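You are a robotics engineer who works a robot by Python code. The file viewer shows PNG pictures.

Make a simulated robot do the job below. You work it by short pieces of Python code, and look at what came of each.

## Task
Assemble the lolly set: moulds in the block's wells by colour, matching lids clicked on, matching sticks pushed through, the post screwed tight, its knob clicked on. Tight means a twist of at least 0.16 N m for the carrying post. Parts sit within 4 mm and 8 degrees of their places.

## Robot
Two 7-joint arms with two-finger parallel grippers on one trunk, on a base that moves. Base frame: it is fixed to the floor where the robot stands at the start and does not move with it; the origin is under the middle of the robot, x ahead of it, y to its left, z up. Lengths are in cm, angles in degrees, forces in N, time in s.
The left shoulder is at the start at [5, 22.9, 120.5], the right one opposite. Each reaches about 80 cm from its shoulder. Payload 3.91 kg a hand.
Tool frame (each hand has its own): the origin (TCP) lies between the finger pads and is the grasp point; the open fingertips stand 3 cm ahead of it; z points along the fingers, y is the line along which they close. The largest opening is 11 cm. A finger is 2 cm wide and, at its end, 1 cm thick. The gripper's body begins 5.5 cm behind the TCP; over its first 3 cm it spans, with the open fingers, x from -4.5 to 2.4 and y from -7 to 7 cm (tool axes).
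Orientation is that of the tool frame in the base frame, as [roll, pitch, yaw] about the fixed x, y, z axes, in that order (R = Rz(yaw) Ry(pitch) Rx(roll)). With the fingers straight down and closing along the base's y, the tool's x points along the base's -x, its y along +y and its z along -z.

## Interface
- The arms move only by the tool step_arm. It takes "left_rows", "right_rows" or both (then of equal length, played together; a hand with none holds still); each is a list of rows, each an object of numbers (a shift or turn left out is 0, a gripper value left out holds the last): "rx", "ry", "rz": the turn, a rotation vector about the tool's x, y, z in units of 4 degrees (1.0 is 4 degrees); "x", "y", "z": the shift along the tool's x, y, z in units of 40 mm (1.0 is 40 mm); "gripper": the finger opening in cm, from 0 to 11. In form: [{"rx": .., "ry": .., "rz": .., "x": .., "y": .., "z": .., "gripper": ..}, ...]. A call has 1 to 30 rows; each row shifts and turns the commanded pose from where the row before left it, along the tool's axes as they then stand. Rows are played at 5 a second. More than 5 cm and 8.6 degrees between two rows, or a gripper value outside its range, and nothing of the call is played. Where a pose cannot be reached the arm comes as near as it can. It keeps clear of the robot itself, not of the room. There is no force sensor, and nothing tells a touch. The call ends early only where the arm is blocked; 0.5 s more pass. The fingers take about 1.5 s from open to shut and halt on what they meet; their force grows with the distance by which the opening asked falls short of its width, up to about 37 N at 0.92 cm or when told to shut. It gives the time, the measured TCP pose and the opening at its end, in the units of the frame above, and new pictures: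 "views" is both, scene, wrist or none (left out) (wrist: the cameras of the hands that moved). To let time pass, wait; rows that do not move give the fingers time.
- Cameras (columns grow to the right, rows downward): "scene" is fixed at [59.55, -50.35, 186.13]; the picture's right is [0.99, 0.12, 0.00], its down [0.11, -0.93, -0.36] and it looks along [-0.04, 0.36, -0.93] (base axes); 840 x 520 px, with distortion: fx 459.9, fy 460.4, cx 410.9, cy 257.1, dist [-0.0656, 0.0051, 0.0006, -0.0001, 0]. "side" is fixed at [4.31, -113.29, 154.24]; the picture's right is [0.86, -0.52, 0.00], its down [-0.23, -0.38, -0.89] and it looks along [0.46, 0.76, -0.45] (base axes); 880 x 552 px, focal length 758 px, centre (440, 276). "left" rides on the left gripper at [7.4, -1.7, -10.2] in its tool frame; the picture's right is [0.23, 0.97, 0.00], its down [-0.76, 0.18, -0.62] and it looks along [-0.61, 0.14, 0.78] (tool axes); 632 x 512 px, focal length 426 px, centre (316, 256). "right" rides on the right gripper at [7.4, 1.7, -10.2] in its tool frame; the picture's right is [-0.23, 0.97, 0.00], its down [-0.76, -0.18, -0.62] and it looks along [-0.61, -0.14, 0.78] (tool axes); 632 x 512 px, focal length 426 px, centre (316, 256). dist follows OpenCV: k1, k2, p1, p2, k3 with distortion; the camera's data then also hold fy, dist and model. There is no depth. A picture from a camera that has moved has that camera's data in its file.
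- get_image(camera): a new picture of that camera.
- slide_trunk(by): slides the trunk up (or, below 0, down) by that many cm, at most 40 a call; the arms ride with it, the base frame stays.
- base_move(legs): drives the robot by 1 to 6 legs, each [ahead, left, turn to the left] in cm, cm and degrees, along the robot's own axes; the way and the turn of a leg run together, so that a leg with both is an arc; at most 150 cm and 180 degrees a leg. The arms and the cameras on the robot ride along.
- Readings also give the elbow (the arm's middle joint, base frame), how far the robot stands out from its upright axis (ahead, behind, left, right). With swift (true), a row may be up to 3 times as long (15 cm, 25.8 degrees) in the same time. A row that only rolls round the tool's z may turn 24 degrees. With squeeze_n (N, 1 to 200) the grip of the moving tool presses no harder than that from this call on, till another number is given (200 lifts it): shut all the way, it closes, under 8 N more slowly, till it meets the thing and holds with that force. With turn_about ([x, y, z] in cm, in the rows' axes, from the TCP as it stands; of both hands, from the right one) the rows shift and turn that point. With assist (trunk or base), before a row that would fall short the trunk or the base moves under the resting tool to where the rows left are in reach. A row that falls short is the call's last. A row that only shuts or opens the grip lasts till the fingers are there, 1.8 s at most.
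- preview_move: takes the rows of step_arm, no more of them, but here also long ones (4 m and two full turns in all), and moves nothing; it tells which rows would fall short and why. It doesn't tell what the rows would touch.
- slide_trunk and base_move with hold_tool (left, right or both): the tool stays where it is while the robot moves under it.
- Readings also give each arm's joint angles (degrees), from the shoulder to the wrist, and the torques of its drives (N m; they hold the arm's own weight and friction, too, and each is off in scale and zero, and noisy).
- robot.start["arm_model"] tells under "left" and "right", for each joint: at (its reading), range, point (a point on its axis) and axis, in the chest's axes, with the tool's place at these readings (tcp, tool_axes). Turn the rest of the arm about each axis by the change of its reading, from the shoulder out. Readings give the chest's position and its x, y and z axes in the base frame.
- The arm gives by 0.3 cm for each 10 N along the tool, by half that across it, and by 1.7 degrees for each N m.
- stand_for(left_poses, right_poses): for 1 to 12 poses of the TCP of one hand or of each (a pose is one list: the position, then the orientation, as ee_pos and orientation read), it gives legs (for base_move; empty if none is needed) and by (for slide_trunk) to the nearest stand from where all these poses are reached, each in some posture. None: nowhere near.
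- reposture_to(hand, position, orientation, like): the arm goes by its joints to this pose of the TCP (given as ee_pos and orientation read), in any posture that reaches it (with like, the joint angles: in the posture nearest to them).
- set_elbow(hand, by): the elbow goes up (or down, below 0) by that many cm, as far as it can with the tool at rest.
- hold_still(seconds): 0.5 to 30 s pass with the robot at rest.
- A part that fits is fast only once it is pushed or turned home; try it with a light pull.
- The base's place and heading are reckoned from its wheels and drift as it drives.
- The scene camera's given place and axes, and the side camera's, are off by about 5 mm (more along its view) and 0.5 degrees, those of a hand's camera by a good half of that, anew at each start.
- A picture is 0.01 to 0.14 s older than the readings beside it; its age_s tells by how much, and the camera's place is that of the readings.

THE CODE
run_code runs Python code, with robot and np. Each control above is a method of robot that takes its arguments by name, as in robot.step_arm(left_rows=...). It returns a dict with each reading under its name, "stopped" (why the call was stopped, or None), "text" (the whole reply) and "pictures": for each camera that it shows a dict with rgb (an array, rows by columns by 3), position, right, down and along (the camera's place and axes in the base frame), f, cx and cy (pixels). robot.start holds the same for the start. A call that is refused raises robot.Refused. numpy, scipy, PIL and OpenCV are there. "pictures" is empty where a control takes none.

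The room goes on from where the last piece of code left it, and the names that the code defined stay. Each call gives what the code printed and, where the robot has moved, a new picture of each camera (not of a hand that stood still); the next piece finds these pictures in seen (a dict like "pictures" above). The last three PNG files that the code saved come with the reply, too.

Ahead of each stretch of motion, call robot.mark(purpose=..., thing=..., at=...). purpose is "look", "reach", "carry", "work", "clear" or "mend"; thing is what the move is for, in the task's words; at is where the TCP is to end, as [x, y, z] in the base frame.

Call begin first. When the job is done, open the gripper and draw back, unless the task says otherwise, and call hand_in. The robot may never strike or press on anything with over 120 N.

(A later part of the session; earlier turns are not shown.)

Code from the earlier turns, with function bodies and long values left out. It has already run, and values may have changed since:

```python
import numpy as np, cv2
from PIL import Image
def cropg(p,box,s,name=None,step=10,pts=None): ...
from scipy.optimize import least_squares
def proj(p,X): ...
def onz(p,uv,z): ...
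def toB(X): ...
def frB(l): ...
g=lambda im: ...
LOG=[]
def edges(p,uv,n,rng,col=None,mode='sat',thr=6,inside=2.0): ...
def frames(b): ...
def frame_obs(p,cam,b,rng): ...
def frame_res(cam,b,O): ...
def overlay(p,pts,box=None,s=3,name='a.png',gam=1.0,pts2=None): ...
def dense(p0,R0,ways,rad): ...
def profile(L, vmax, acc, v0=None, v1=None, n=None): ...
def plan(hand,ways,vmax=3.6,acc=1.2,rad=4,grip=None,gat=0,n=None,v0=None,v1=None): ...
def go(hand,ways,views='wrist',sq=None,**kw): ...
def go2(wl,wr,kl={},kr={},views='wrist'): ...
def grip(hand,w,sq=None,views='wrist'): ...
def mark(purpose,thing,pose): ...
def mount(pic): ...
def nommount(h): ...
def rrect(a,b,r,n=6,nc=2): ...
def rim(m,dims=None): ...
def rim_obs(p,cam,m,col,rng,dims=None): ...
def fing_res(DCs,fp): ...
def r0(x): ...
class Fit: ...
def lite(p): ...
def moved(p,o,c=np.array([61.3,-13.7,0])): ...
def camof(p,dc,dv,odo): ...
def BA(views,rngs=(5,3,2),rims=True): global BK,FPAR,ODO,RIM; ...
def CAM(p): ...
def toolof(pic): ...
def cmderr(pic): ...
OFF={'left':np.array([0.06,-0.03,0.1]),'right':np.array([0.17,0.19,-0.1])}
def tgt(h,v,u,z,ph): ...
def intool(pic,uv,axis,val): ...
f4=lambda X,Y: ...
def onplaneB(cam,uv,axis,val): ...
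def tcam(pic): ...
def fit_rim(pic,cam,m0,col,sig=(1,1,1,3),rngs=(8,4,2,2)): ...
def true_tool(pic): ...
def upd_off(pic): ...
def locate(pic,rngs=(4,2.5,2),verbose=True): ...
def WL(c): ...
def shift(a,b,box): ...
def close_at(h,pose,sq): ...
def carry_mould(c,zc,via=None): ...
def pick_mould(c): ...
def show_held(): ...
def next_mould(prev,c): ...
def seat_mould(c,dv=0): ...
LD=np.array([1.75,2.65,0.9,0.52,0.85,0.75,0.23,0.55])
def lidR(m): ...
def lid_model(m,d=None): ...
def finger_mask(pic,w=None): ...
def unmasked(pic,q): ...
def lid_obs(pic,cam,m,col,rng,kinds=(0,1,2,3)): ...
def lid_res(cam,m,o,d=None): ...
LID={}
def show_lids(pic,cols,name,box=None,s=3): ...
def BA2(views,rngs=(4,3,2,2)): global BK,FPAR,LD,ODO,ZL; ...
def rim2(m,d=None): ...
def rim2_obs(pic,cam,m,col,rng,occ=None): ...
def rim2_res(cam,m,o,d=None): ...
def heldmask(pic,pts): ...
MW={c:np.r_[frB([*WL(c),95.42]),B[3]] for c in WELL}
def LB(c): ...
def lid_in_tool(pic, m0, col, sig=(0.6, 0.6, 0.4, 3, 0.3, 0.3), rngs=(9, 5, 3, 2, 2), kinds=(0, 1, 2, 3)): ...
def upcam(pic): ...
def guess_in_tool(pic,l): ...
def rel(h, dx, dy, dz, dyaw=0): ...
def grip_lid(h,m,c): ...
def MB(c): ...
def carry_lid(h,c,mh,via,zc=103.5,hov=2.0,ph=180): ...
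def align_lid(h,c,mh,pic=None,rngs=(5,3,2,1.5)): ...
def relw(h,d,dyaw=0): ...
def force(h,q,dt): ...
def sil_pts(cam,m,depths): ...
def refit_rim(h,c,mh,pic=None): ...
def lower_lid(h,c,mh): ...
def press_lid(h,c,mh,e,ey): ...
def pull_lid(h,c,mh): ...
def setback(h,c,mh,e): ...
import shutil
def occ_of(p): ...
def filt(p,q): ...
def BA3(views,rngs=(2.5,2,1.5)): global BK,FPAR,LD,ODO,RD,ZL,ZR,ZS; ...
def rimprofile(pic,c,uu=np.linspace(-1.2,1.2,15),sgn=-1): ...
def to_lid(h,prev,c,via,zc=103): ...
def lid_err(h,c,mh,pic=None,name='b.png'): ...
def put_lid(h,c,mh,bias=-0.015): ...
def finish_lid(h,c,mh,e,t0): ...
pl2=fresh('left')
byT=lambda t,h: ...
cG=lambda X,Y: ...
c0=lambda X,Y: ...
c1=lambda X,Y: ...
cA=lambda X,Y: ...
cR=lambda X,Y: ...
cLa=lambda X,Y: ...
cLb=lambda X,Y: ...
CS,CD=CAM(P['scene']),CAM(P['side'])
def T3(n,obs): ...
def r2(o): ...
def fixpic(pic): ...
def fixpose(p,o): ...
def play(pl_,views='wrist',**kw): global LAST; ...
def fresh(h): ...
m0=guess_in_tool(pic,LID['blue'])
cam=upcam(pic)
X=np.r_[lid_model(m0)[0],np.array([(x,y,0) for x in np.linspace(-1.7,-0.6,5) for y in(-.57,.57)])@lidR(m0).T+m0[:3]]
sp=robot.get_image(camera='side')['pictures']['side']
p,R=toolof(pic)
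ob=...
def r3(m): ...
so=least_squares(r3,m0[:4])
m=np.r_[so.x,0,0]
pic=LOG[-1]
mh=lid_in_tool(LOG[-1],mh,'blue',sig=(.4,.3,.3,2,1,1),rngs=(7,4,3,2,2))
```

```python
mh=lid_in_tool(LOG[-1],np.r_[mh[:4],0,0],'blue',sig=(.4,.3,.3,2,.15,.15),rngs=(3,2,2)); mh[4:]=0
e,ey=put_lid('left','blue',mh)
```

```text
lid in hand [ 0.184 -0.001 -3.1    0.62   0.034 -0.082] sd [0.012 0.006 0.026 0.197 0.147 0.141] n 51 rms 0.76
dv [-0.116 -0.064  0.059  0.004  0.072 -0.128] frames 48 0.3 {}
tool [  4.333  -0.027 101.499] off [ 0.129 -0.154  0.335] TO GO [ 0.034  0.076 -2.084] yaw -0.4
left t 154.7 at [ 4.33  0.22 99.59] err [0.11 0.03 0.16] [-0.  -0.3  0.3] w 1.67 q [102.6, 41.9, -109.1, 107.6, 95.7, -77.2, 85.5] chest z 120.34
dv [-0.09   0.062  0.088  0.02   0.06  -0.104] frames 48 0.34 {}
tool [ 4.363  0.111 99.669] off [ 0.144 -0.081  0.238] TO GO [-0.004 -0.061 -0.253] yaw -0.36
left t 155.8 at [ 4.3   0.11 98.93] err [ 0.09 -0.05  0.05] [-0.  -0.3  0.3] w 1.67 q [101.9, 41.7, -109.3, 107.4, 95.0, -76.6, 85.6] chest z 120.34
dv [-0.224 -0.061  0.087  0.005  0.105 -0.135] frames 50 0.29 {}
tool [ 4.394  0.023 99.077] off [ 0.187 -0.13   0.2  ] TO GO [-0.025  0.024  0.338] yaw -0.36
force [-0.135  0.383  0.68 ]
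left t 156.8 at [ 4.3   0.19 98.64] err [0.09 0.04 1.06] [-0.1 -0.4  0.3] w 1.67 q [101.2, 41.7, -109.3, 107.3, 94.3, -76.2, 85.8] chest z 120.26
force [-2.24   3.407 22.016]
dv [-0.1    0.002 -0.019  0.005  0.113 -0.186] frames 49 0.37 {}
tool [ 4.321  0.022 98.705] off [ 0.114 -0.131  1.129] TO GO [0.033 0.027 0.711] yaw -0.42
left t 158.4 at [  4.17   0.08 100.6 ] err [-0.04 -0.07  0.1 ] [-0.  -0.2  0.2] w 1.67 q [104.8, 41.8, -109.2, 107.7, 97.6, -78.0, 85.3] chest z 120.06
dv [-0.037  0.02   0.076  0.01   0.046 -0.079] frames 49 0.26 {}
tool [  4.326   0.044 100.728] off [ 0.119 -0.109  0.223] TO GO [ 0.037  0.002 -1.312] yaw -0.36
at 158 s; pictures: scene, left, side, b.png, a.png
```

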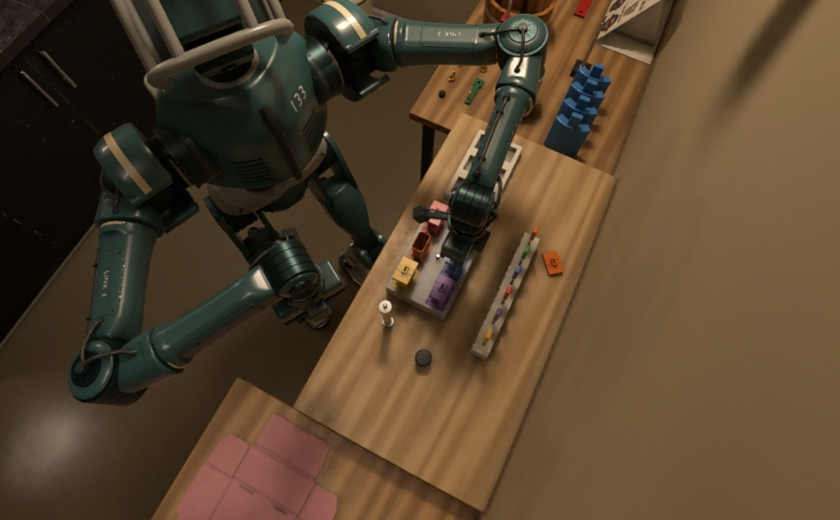

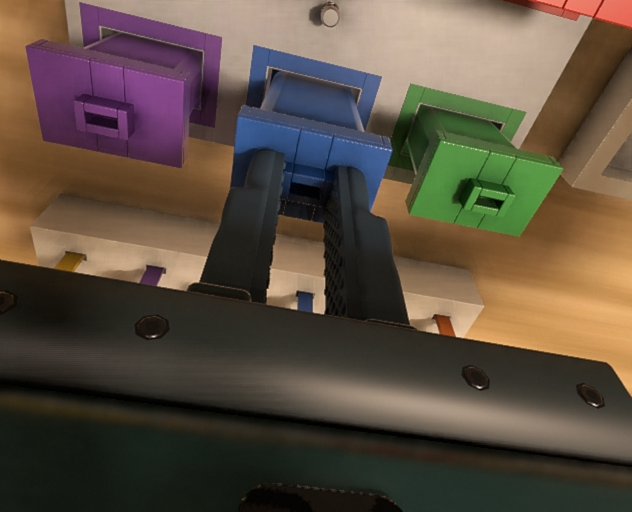

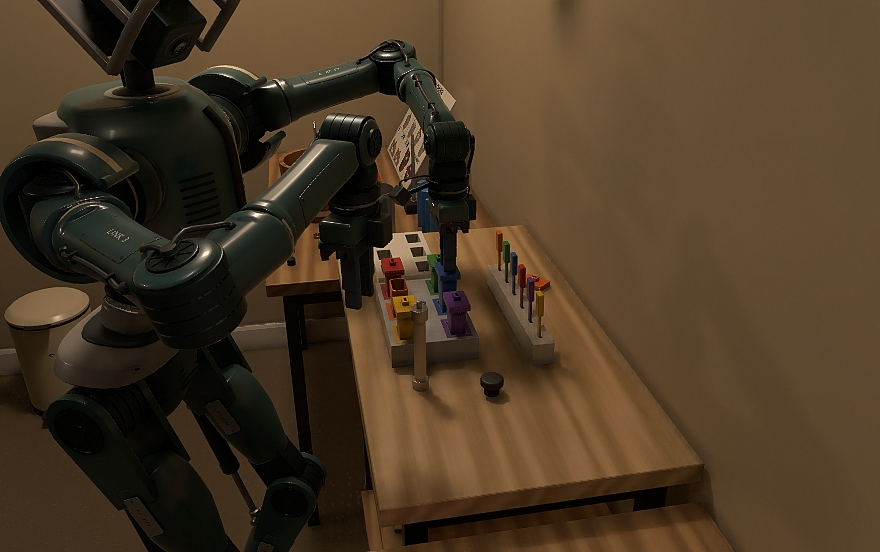

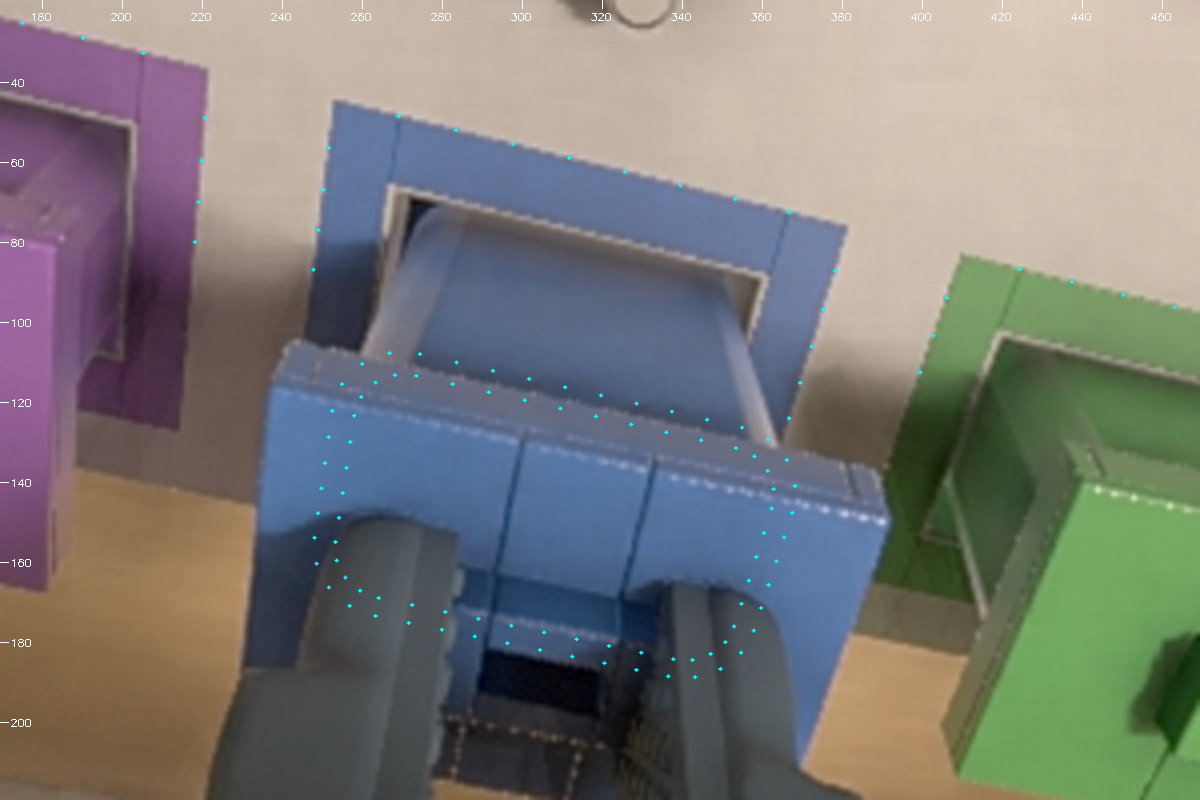

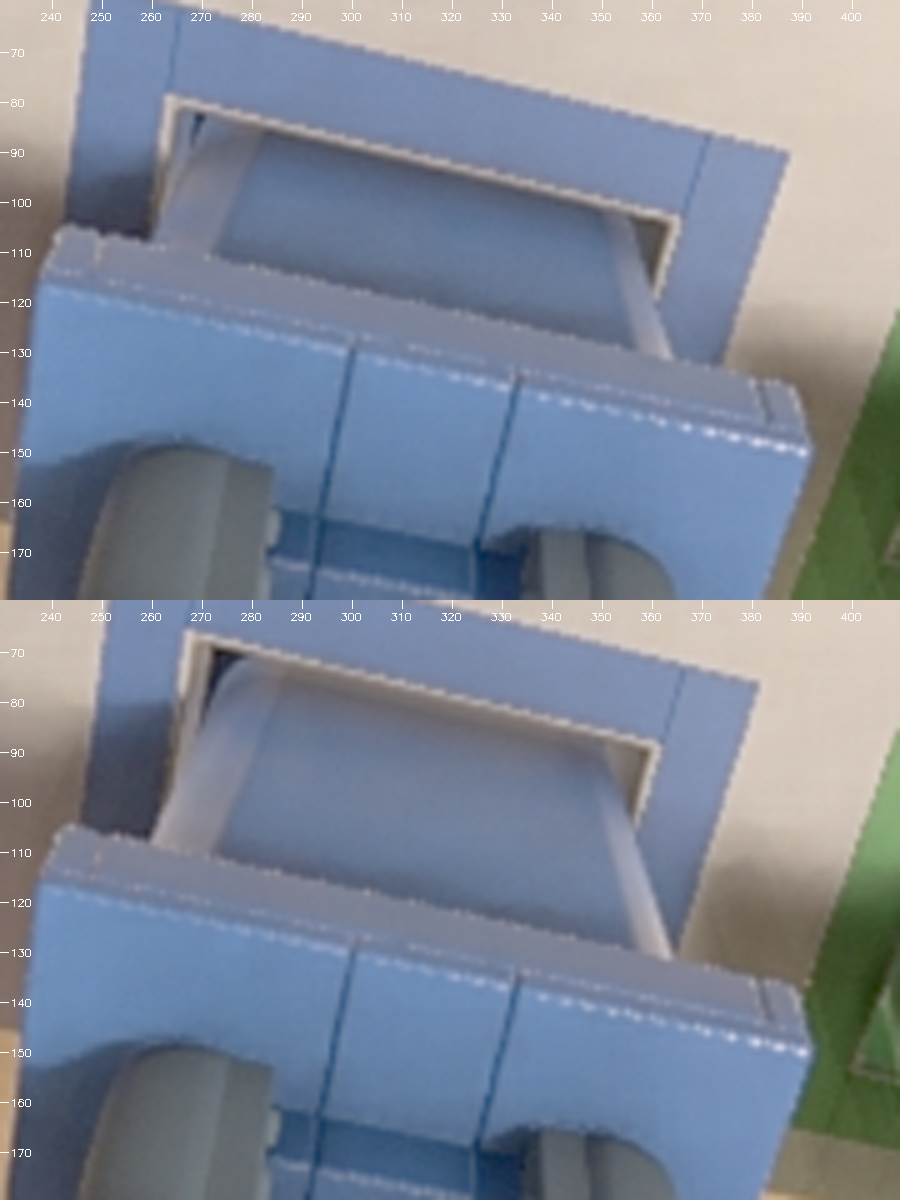

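```python
setback('left','blue',mh,e)
pg=byT(106.8,'right')
print('body corner',intool(pg,(24,358),0,2.4),intool(LOG[-1],(606,361),0,2.4),intool(LOG[-1],(606,361),2,-5.5),intool(pg,(624,263),0,2.4))
print('wall',[toB(onz(CAM(pg),q,86.1)) for q in [(597,3),(527,272),(612,3),(536,268)]])
cropg(g(pg['rgb']),(500,0,632,280),4,'a.png',20)
print([toB(onz(CAM(pl2),q,86.1)) for q in [(100,226),(550,274)]])
cropg(g(pl2['rgb']),(400,220,632,330),4,'b.png',20)
```

```text
left t 159.8 at [ 4.23  0.09 98.59] err [ 0.01 -0.04  0.04] [-0.  -0.2  0.2] w 1.67 q [102.4, 41.4, -110.0, 107.3, 95.4, -76.2, 85.6] chest z 120.07
dv [-0.192  0.079  0.03   0.015  0.103 -0.152] frames 48 0.33 {}
tool [ 4.399 -0.036 98.729] off [ 0.181 -0.166  0.174] TO GO [-0.025  0.08   0.686] yaw -0.37
body corner [ 2.4   -5.458 -5.583] [ 2.4    5.319 -5.576] [ 2.323  5.421 -5.5  ] [ 2.4    5.387 -5.631]
wall [array([ 30.812, -26.705,  86.1  ]), array([ 30.79 , -37.868,  86.1  ]), array([ 31.275, -26.758,  86.1  ]), array([ 31.162, -37.659,  86.1  ])]
[array([ 31.124, -14.226,  86.1  ]), array([31.482, 30.012, 86.1  ])]
at 160 s; pictures: scene, left, side, a.png, b.png
```

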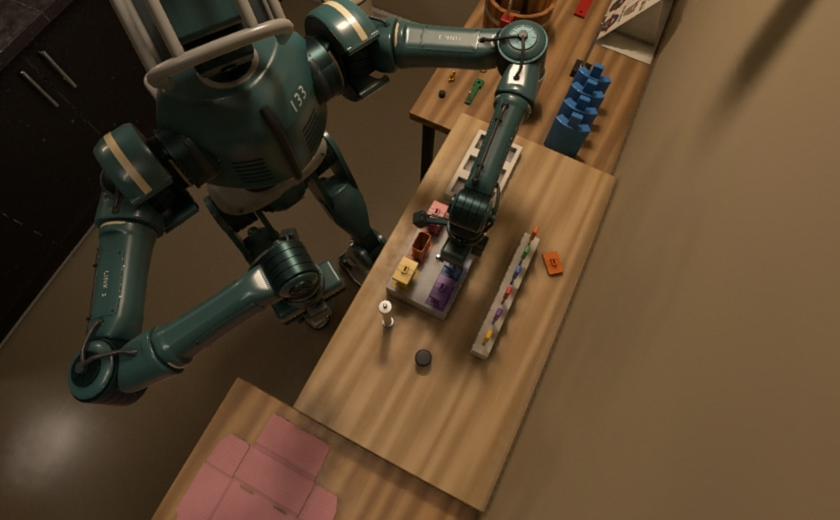

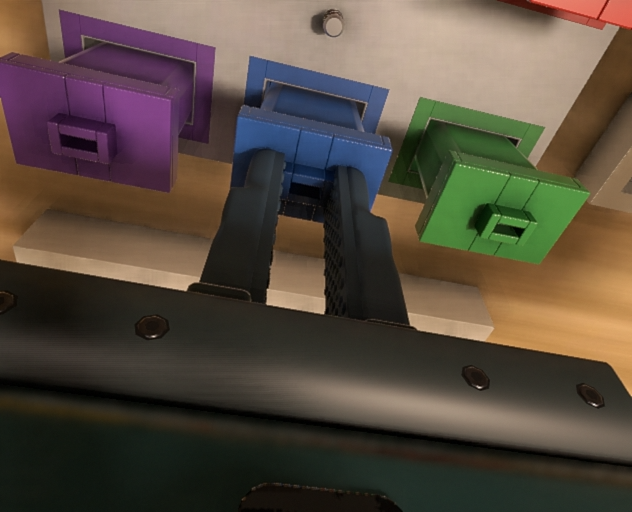

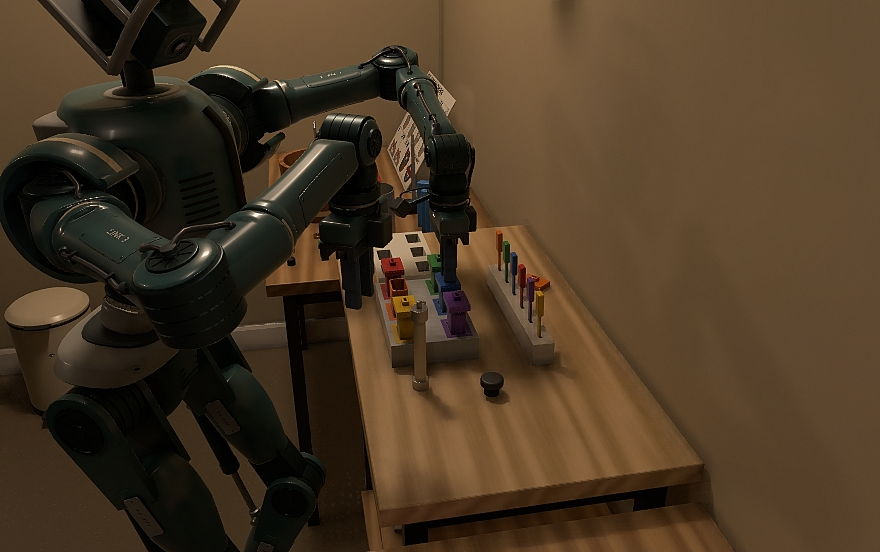

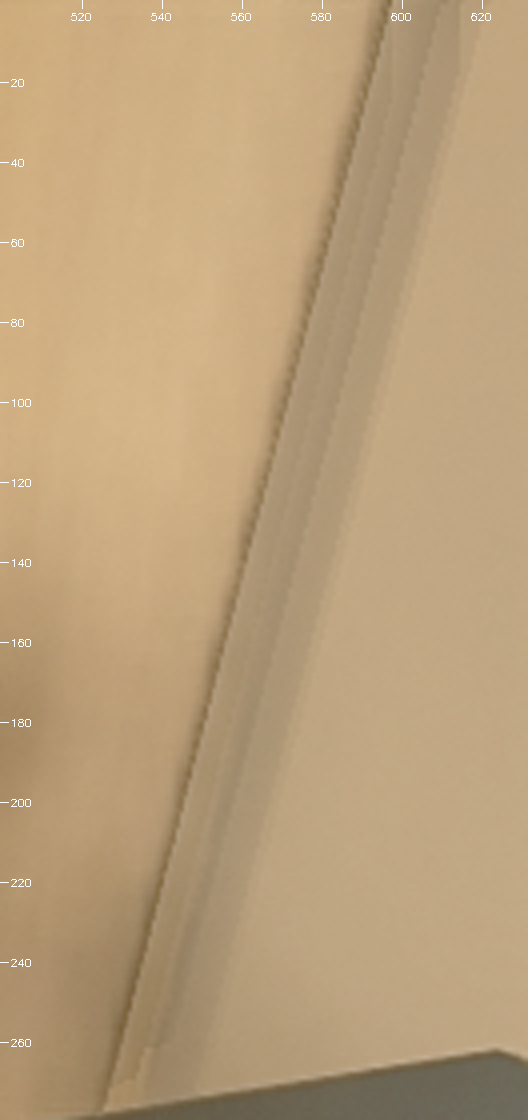

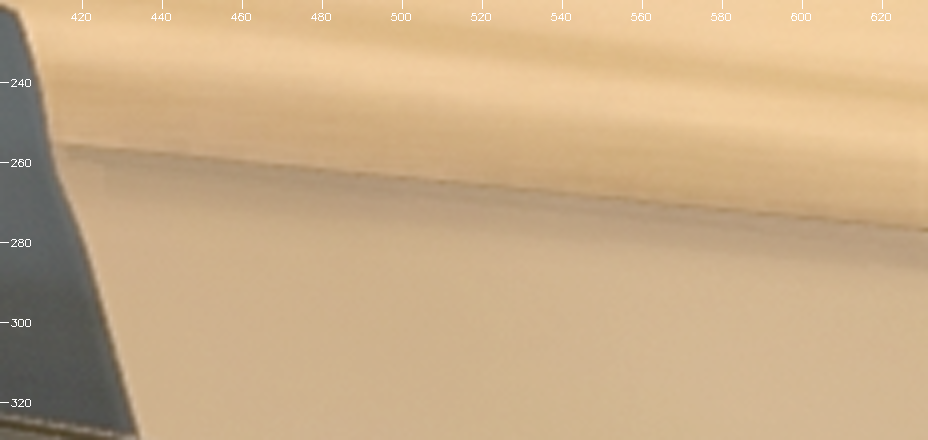

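```python
OFF['left']=np.array([0.12,-0.12,0.2])
m=to_lid('left','blue','orange',[],zc=104)
```

```text
left t 160.4 at [ 4.21  0.07 98.56] err [-0.   -0.06  0.01] [-0.  -0.2  0.2] w 2.76 q [102.4, 41.4, -110.0, 107.3, 95.3, -76.1, 85.6] chest z 120.06
left t 164.1 at [23.63 12.55 90.6 ] err [-0.18  0.04  0.15] [ 0.1 -0.1 -0.1] w 2.8 q [89.0, 41.7, -111.0, 60.5, 100.3, -70.9, 77.7] chest z 120.22
guess [ 0.015  0.228 -3.569  0.027  0.     0.   ]
lid in hand [-0.029  0.062 -3.455  0.688  0.028 -0.049] sd [0.014 0.007 0.029 0.224 0.286 0.225] n 65 rms 0.86
at 164 s; pictures: scene, left, side, a.png
```

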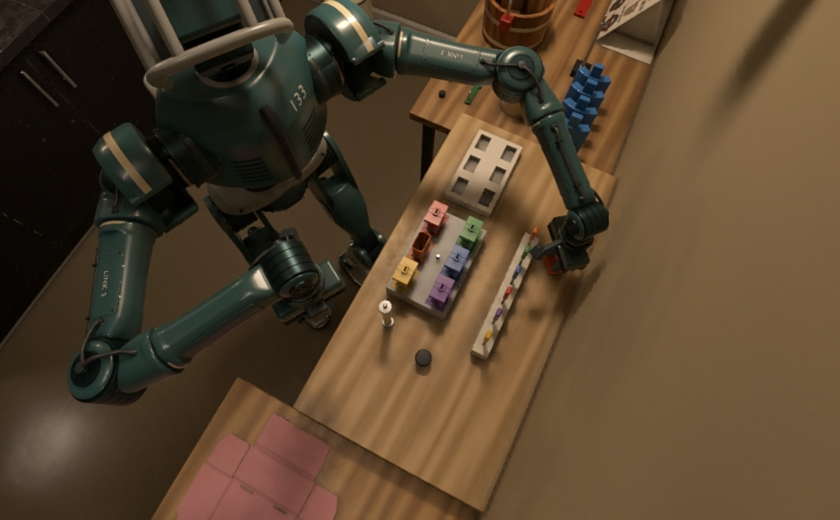

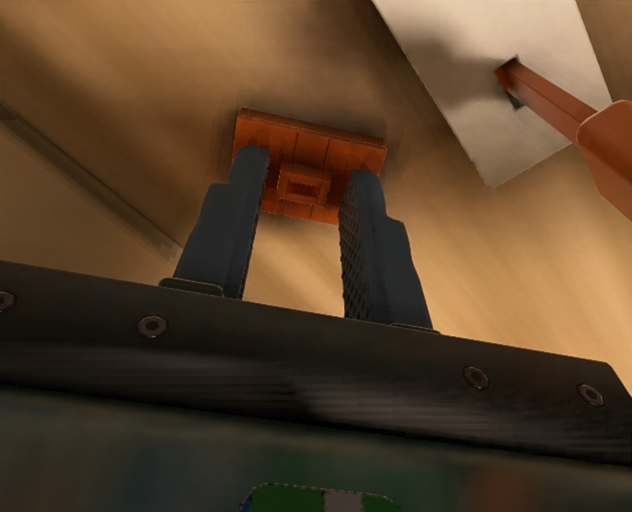

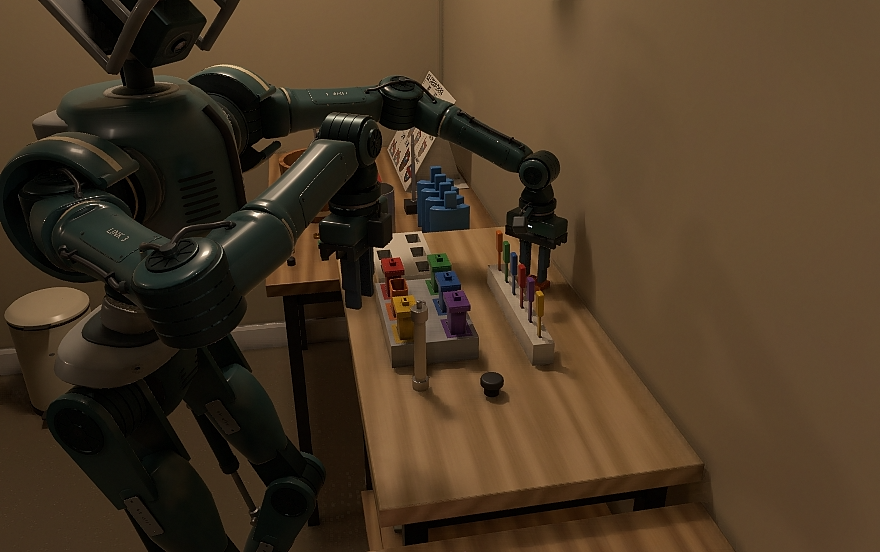

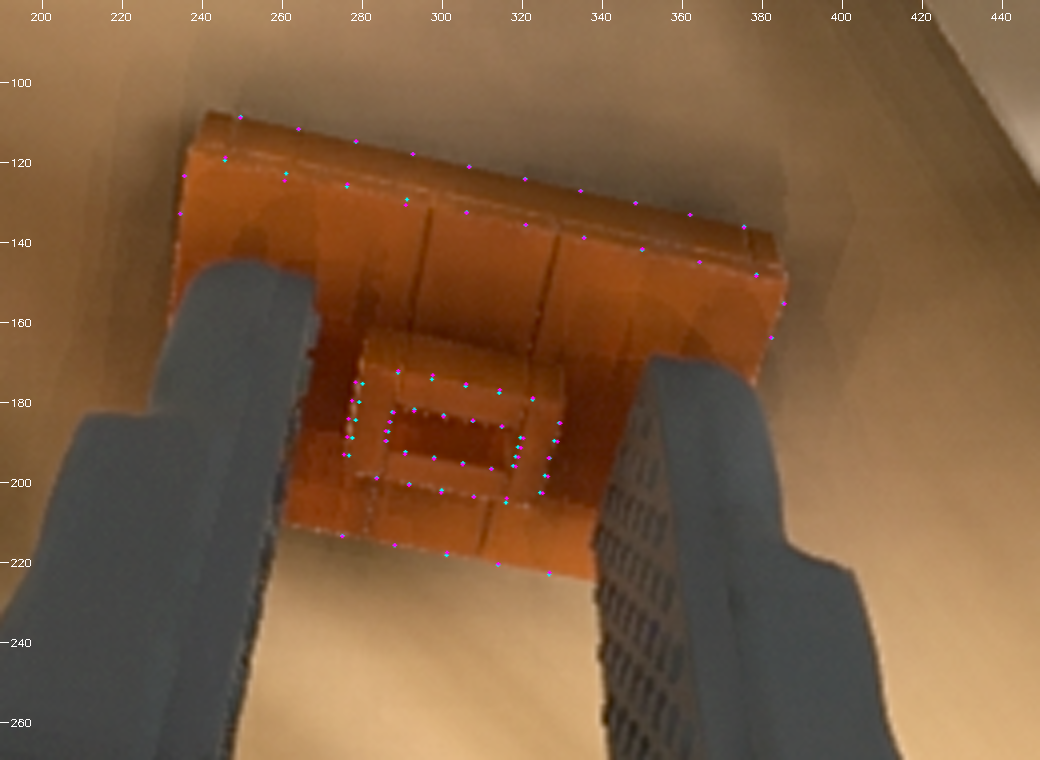

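```python
import inspect
mh=grip_lid('left',m,'orange'); mh[4:]=0
print(mh)
```

```text
left t 164.7 at [23.73 12.41 90.26] err [-0.14 -0.06  0.18] [ 0.1 -0.1  0.1] w 1.69 q [88.5, 41.3, -110.9, 59.9, 100.3, -70.7, 78.3] chest z 120.22
lid in hand [-0.022  0.004 -3.146 -0.051  0.185 -0.18 ] sd [0.012 0.006 0.025 0.216 0.281 0.236] n 57 rms 0.9
[-0.022  0.004 -3.146 -0.051  0.     0.   ]
at 165 s; pictures: scene, left, side, a.png
```

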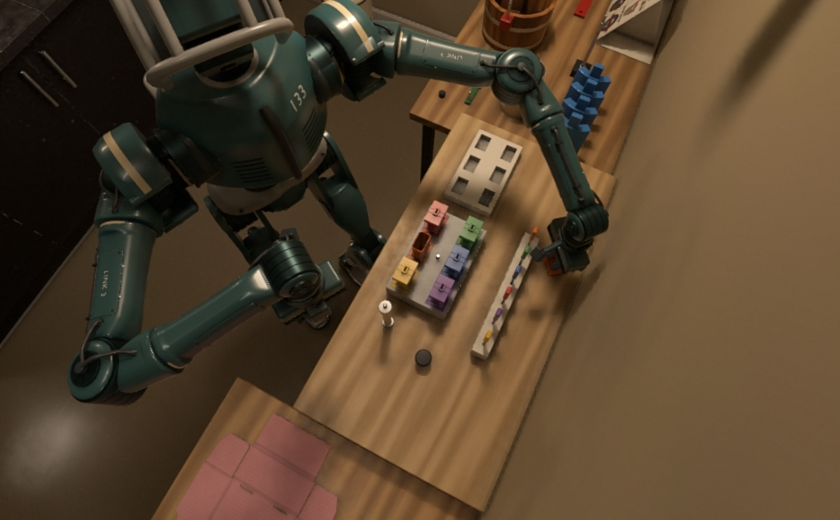

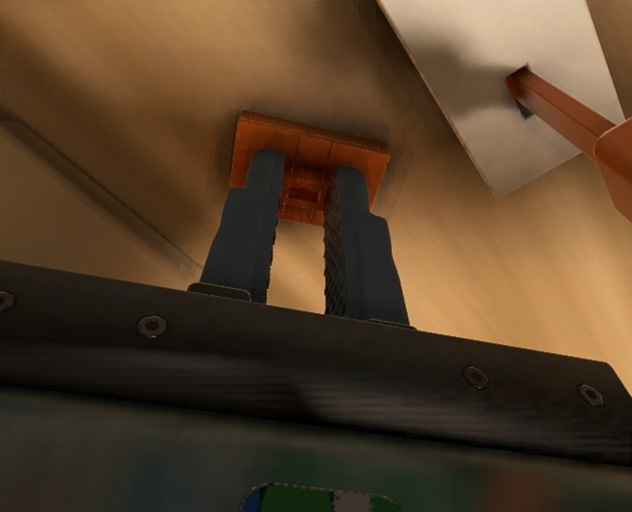

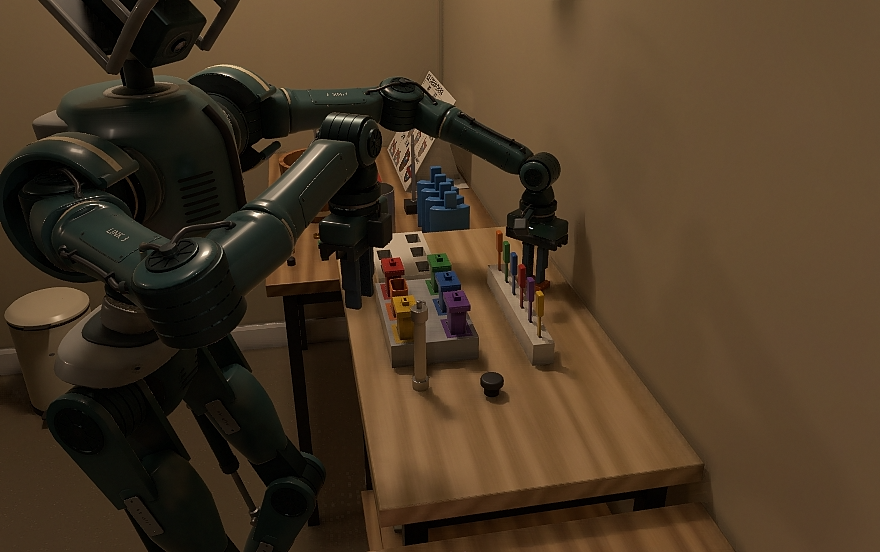

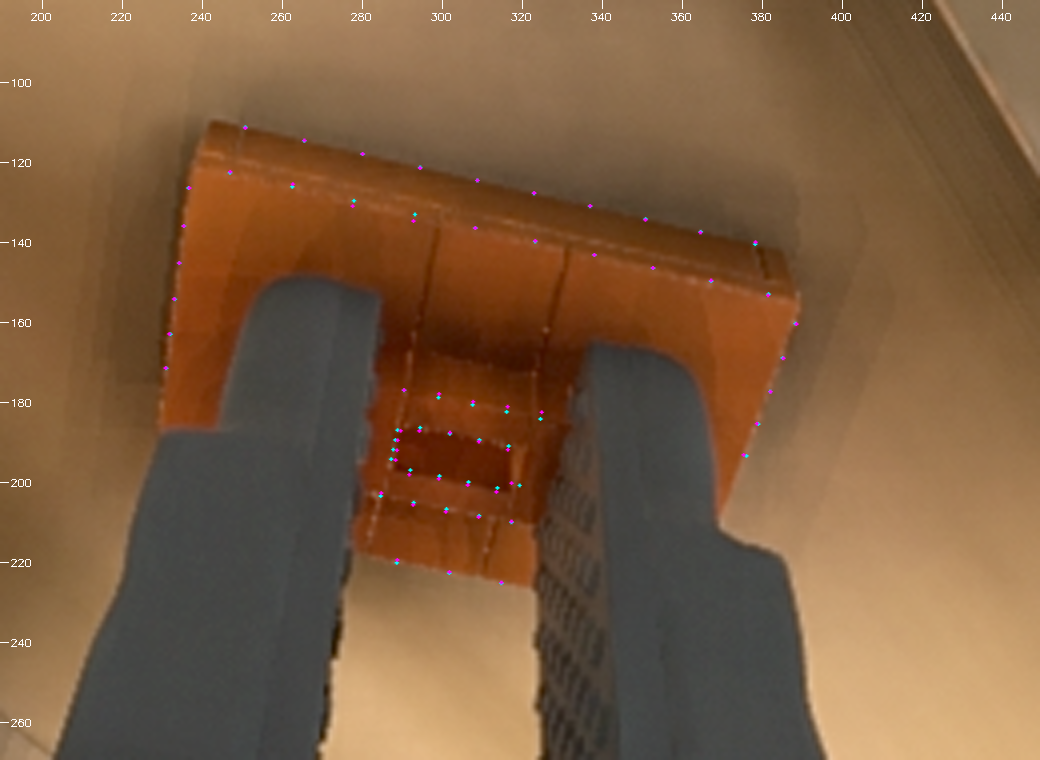

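```python
carry_lid('left','orange',mh,[],zc=105,hov=1.9)
mh=lid_in_tool(LOG[-1],mh,'orange',sig=(.4,.3,.3,2,.15,.15),rngs=(3,2,2)); mh[4:]=0
e,ey=lid_err('left','orange',mh)
```

```text
left t 168.9 at [ -4.49   0.24 101.46] err [-0.12  0.09  0.3 ] [-0.3 -0.   0.1] w 1.69 q [106.7, 42.0, -107.9, 124.3, 96.6, -77.5, 102.0] chest z 120.25
lid in hand [-0.022 -0.005 -3.15   0.057  0.035 -0.077] sd [0.013 0.006 0.026 0.193 0.147 0.139] n 57 rms 0.93
dv [-0.165  0.098  0.057  0.021  0.113 -0.117] frames 62 0.4 {}
tool [ -4.338   0.154 101.552] off [ 0.036 -0.001  0.391] TO GO [ 0.077 -0.108 -2.088] yaw -0.07
at 169 s; pictures: scene, left, side, a.png, b.png
```

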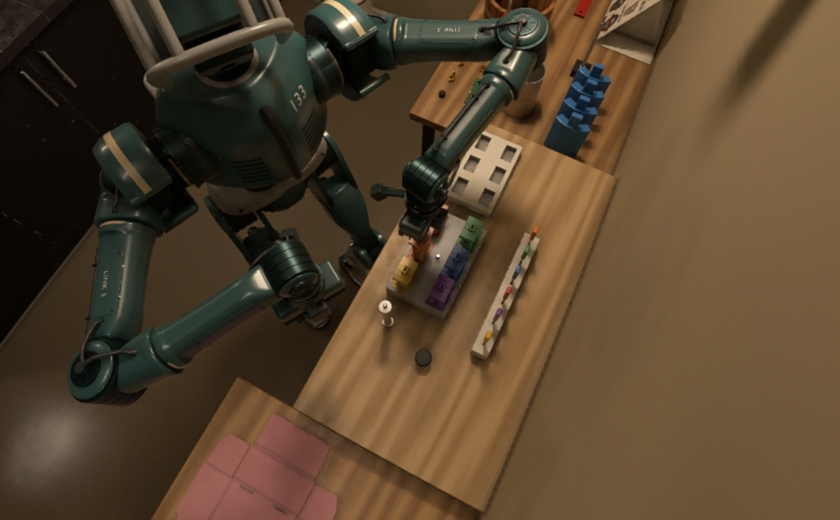

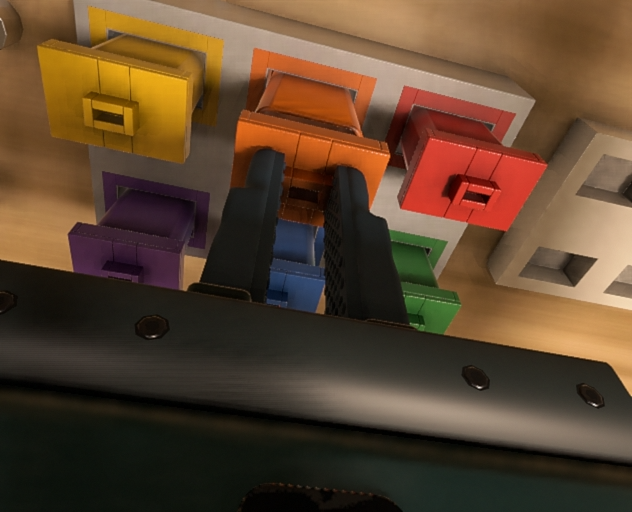

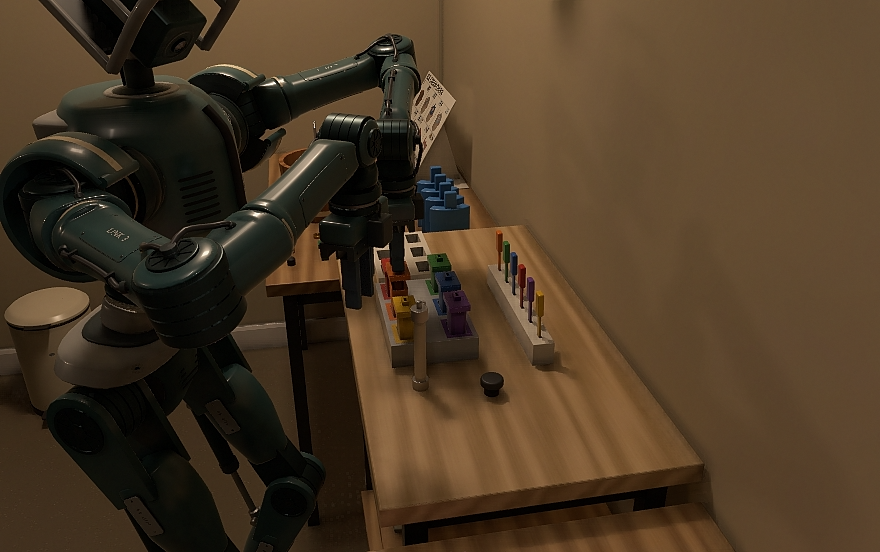

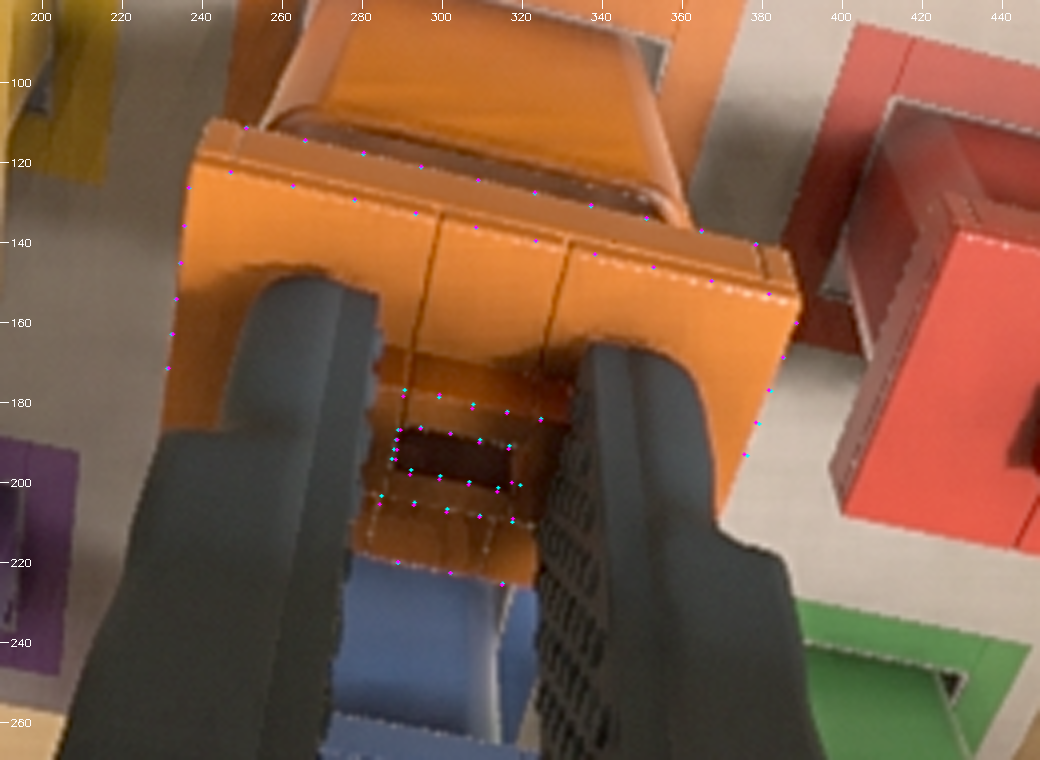

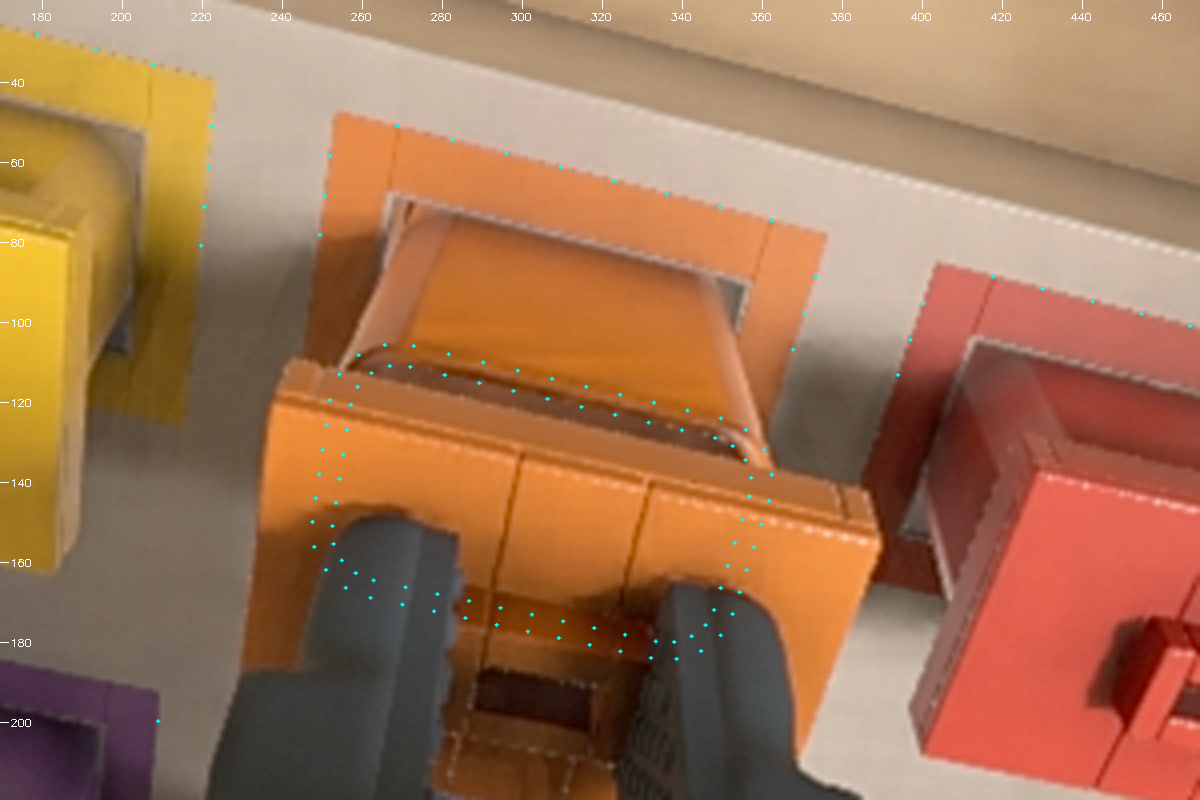

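```python
e,ey=put_lid('left','orange',mh)
```

```text
dv [-0.165  0.098  0.057  0.021  0.113 -0.117] frames 62 0.4 {}
tool [ -4.338   0.154 101.552] off [ 0.036 -0.001  0.391] TO GO [ 0.077 -0.108 -2.088] yaw -0.07
left t 170.1 at [-4.36  0.2  99.55] err [-0.04  0.14  0.13] [-0.3 -0.   0.2] w 1.69 q [105.0, 41.3, -110.2, 123.8, 93.7, -75.2, 102.4] chest z 120.35
dv [-0.084  0.076 -0.037 -0.016  0.088 -0.14 ] frames 58 0.35 {}
tool [-4.22   0.078 99.61 ] off [0.101 0.015 0.187] TO GO [-0.038 -0.039 -0.146] yaw -0.17
left t 171.0 at [-4.41  0.04 99.51] err [-0.05 -0.    0.53] [-0.3  0.2  0.1] w 1.69 q [104.7, 41.3, -110.2, 123.6, 93.8, -75.1, 102.1] chest z 120.3
dv [-0.112 -0.055  0.039  0.006  0.123 -0.179] frames 64 0.35 {}
tool [-4.209  0.043 99.548] off [0.147 0.005 0.572] TO GO [-0.033 -0.001 -0.084] yaw -0.07
force [-1.738 -0.587 11.656]
Traceback (most recent call last):
  File "code80", line 1, in <module>
    e,ey=put_lid('left','orange',mh)
         ~~~~~~~^^^^^^^^^^^^^^^^^^^^
  File "code65", line 10, in put_lid
    assert e[2]>0.1,'rests on the rim'
           ^^^^^^^^
AssertionError: rests on the rim
at 171 s; pictures: scene, left, side, b.png
```

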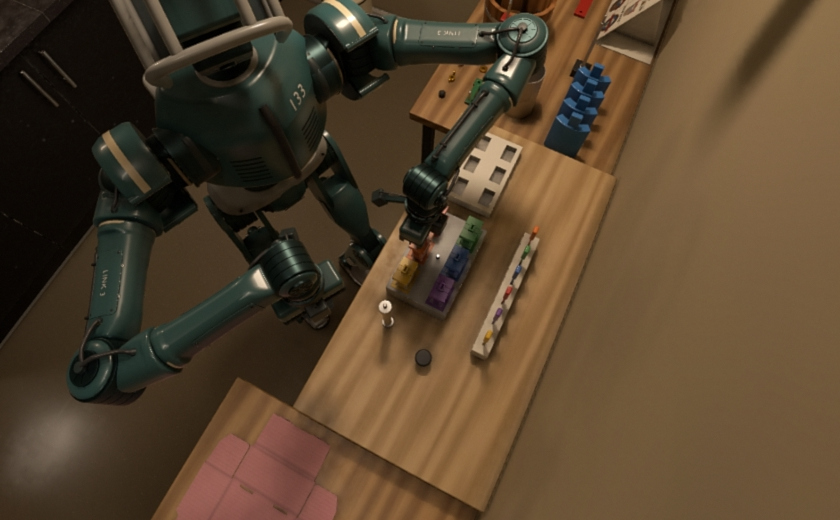

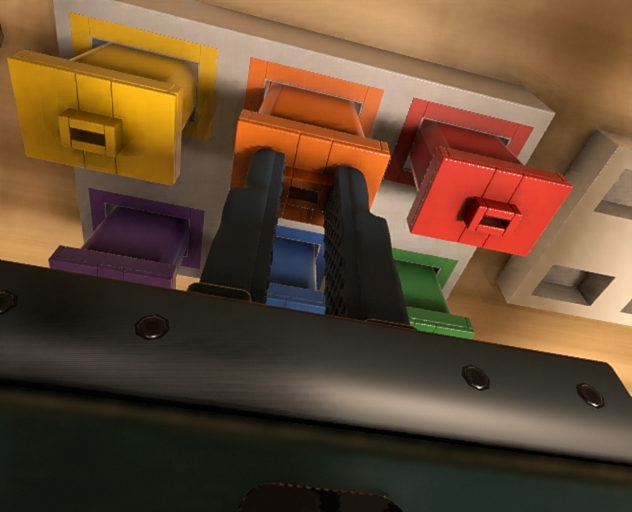

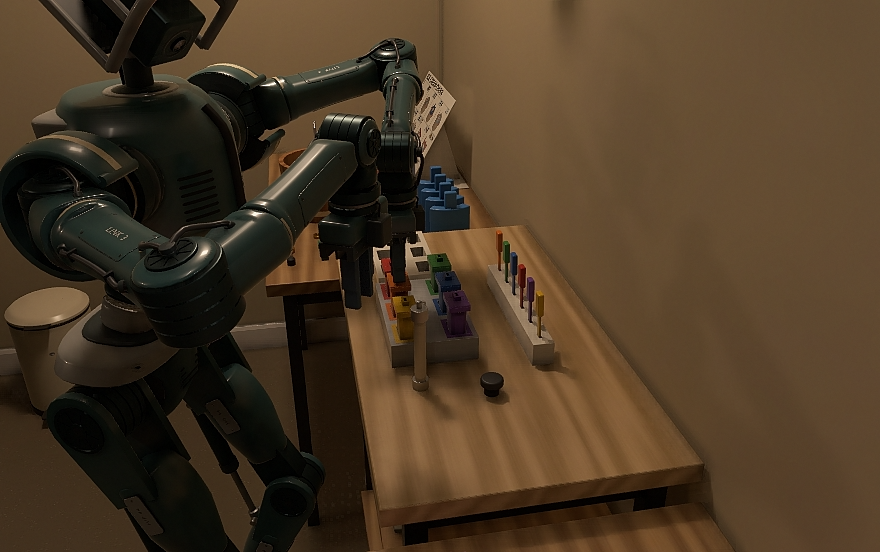

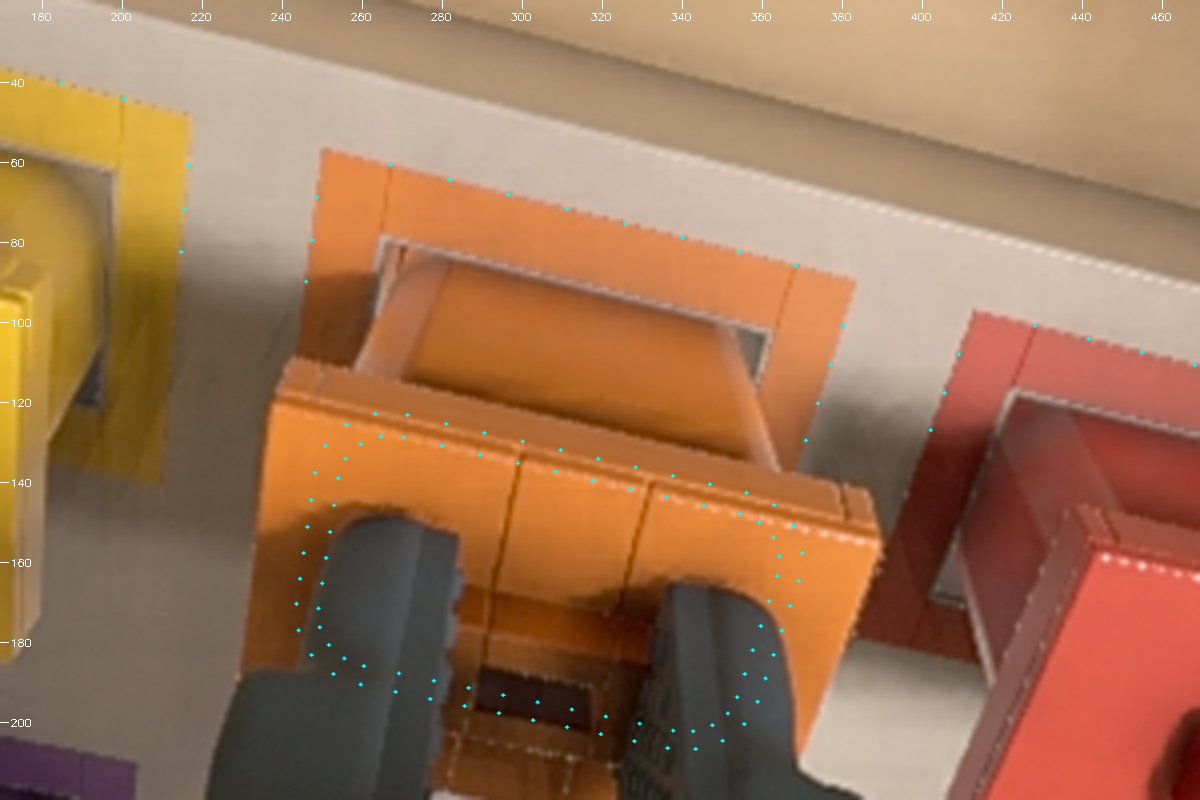

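```python
print([ (p['t'] if 't' in p else None) for p in LOG[-6:]])
print(MW['orange'],MB('orange'))
for c in MW: print(c,MB(c))
ph_=LOG[-3]
print(ph_.keys())
cropg(g(ph_['rgb']),(245,85,375,155),9,'a.png',10)
```

```text
[159.8, 164.1, 164.7, 168.9, 170.1, 171.0]
[ 57.229 -11.939  95.28  -20.022] [-4.232  0.03  95.28   0.   ]
yellow [-4.232 -7.422 95.28   0.   ]
orange [-4.232  0.03  95.28   0.   ]
red [-4.154  7.495 95.28   0.   ]
purple [ 4.259 -7.531 95.28   0.   ]
blue [ 4.204  0.048 95.28   0.   ]
green [ 4.145  7.504 95.28   0.   ]
dict_keys(['position', 'right', 'down', 'along', 'f', 'cx', 'cy', 'age_s', 'rgb', 'fixed', 'hand', 'cmd', 'meas', 'w', 't', 'F', 'mask', 'dv'])
at 171 s; pictures: a.png
```

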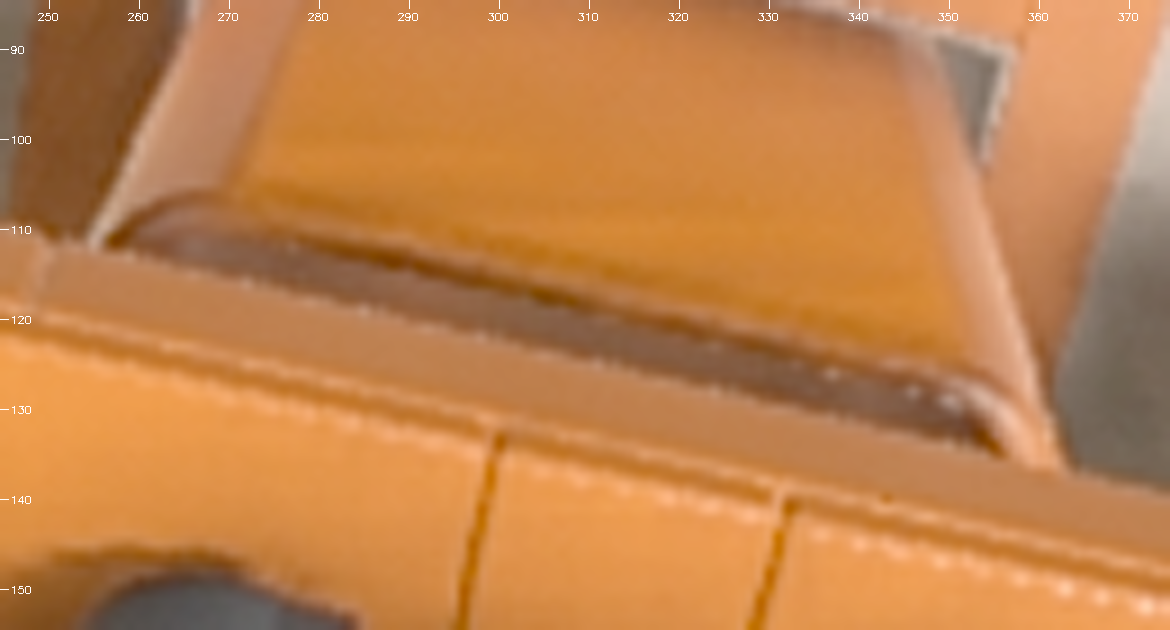

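```python
print([(p['t'],p['hand'],toB(p['cmd'][0]).round(2).tolist()) for p in LOG[-16:]])
m1=refit_rim('left','orange',mh,LOG[-3]); Image.open('a.png').save('c.png')
m2=refit_rim('left','orange',mh,LOG[-2])
m3=refit_rim('left','orange',mh,LOG[-1])
```

```text
[(141.5, 'right', [-4.55, -7.55, 100.59]), (142.9, 'right', [-4.53, -7.56, 98.64]), (145.2, 'right', [-3.17, -8.58, 109.0]), (149.7, 'left', [22.51, -2.33, 90.62]), (150.4, 'left', [22.41, -2.28, 89.89]), (153.7, 'left', [4.2, 0.13, 101.16]), (154.7, 'left', [4.22, 0.19, 99.43]), (155.8, 'left', [4.21, 0.15, 98.88]), (156.8, 'left', [4.21, 0.15, 97.58]), (158.4, 'left', [4.21, 0.15, 100.5]), (159.8, 'left', [4.22, 0.13, 98.55]), (164.1, 'left', [23.81, 12.51, 90.45]), (164.7, 'left', [23.87, 12.48, 90.08]), (168.9, 'left', [-4.37, 0.15, 101.16]), (170.1, 'left', [-4.32, 0.06, 99.42]), (171.0, 'left', [-4.36, 0.04, 98.98])]
rim shift [-0.096 -0.014 -0.003] yaw -0.49 sd [0.008 0.007 0.01  0.37 ] [(10, np.float64(0.72)), (22, np.float64(0.4))]
rim shift [-0.013  0.025 -0.   ] yaw 0.0 sd [0.149 0.025 0.01  0.7  ] [(3, np.float64(0.04))]
rim shift [-0.016  0.03   0.   ] yaw 0.0 sd [0.149 0.029 0.01  0.7  ] [(2, np.float64(0.07))]
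at 171 s; pictures: c.png, a.png
```

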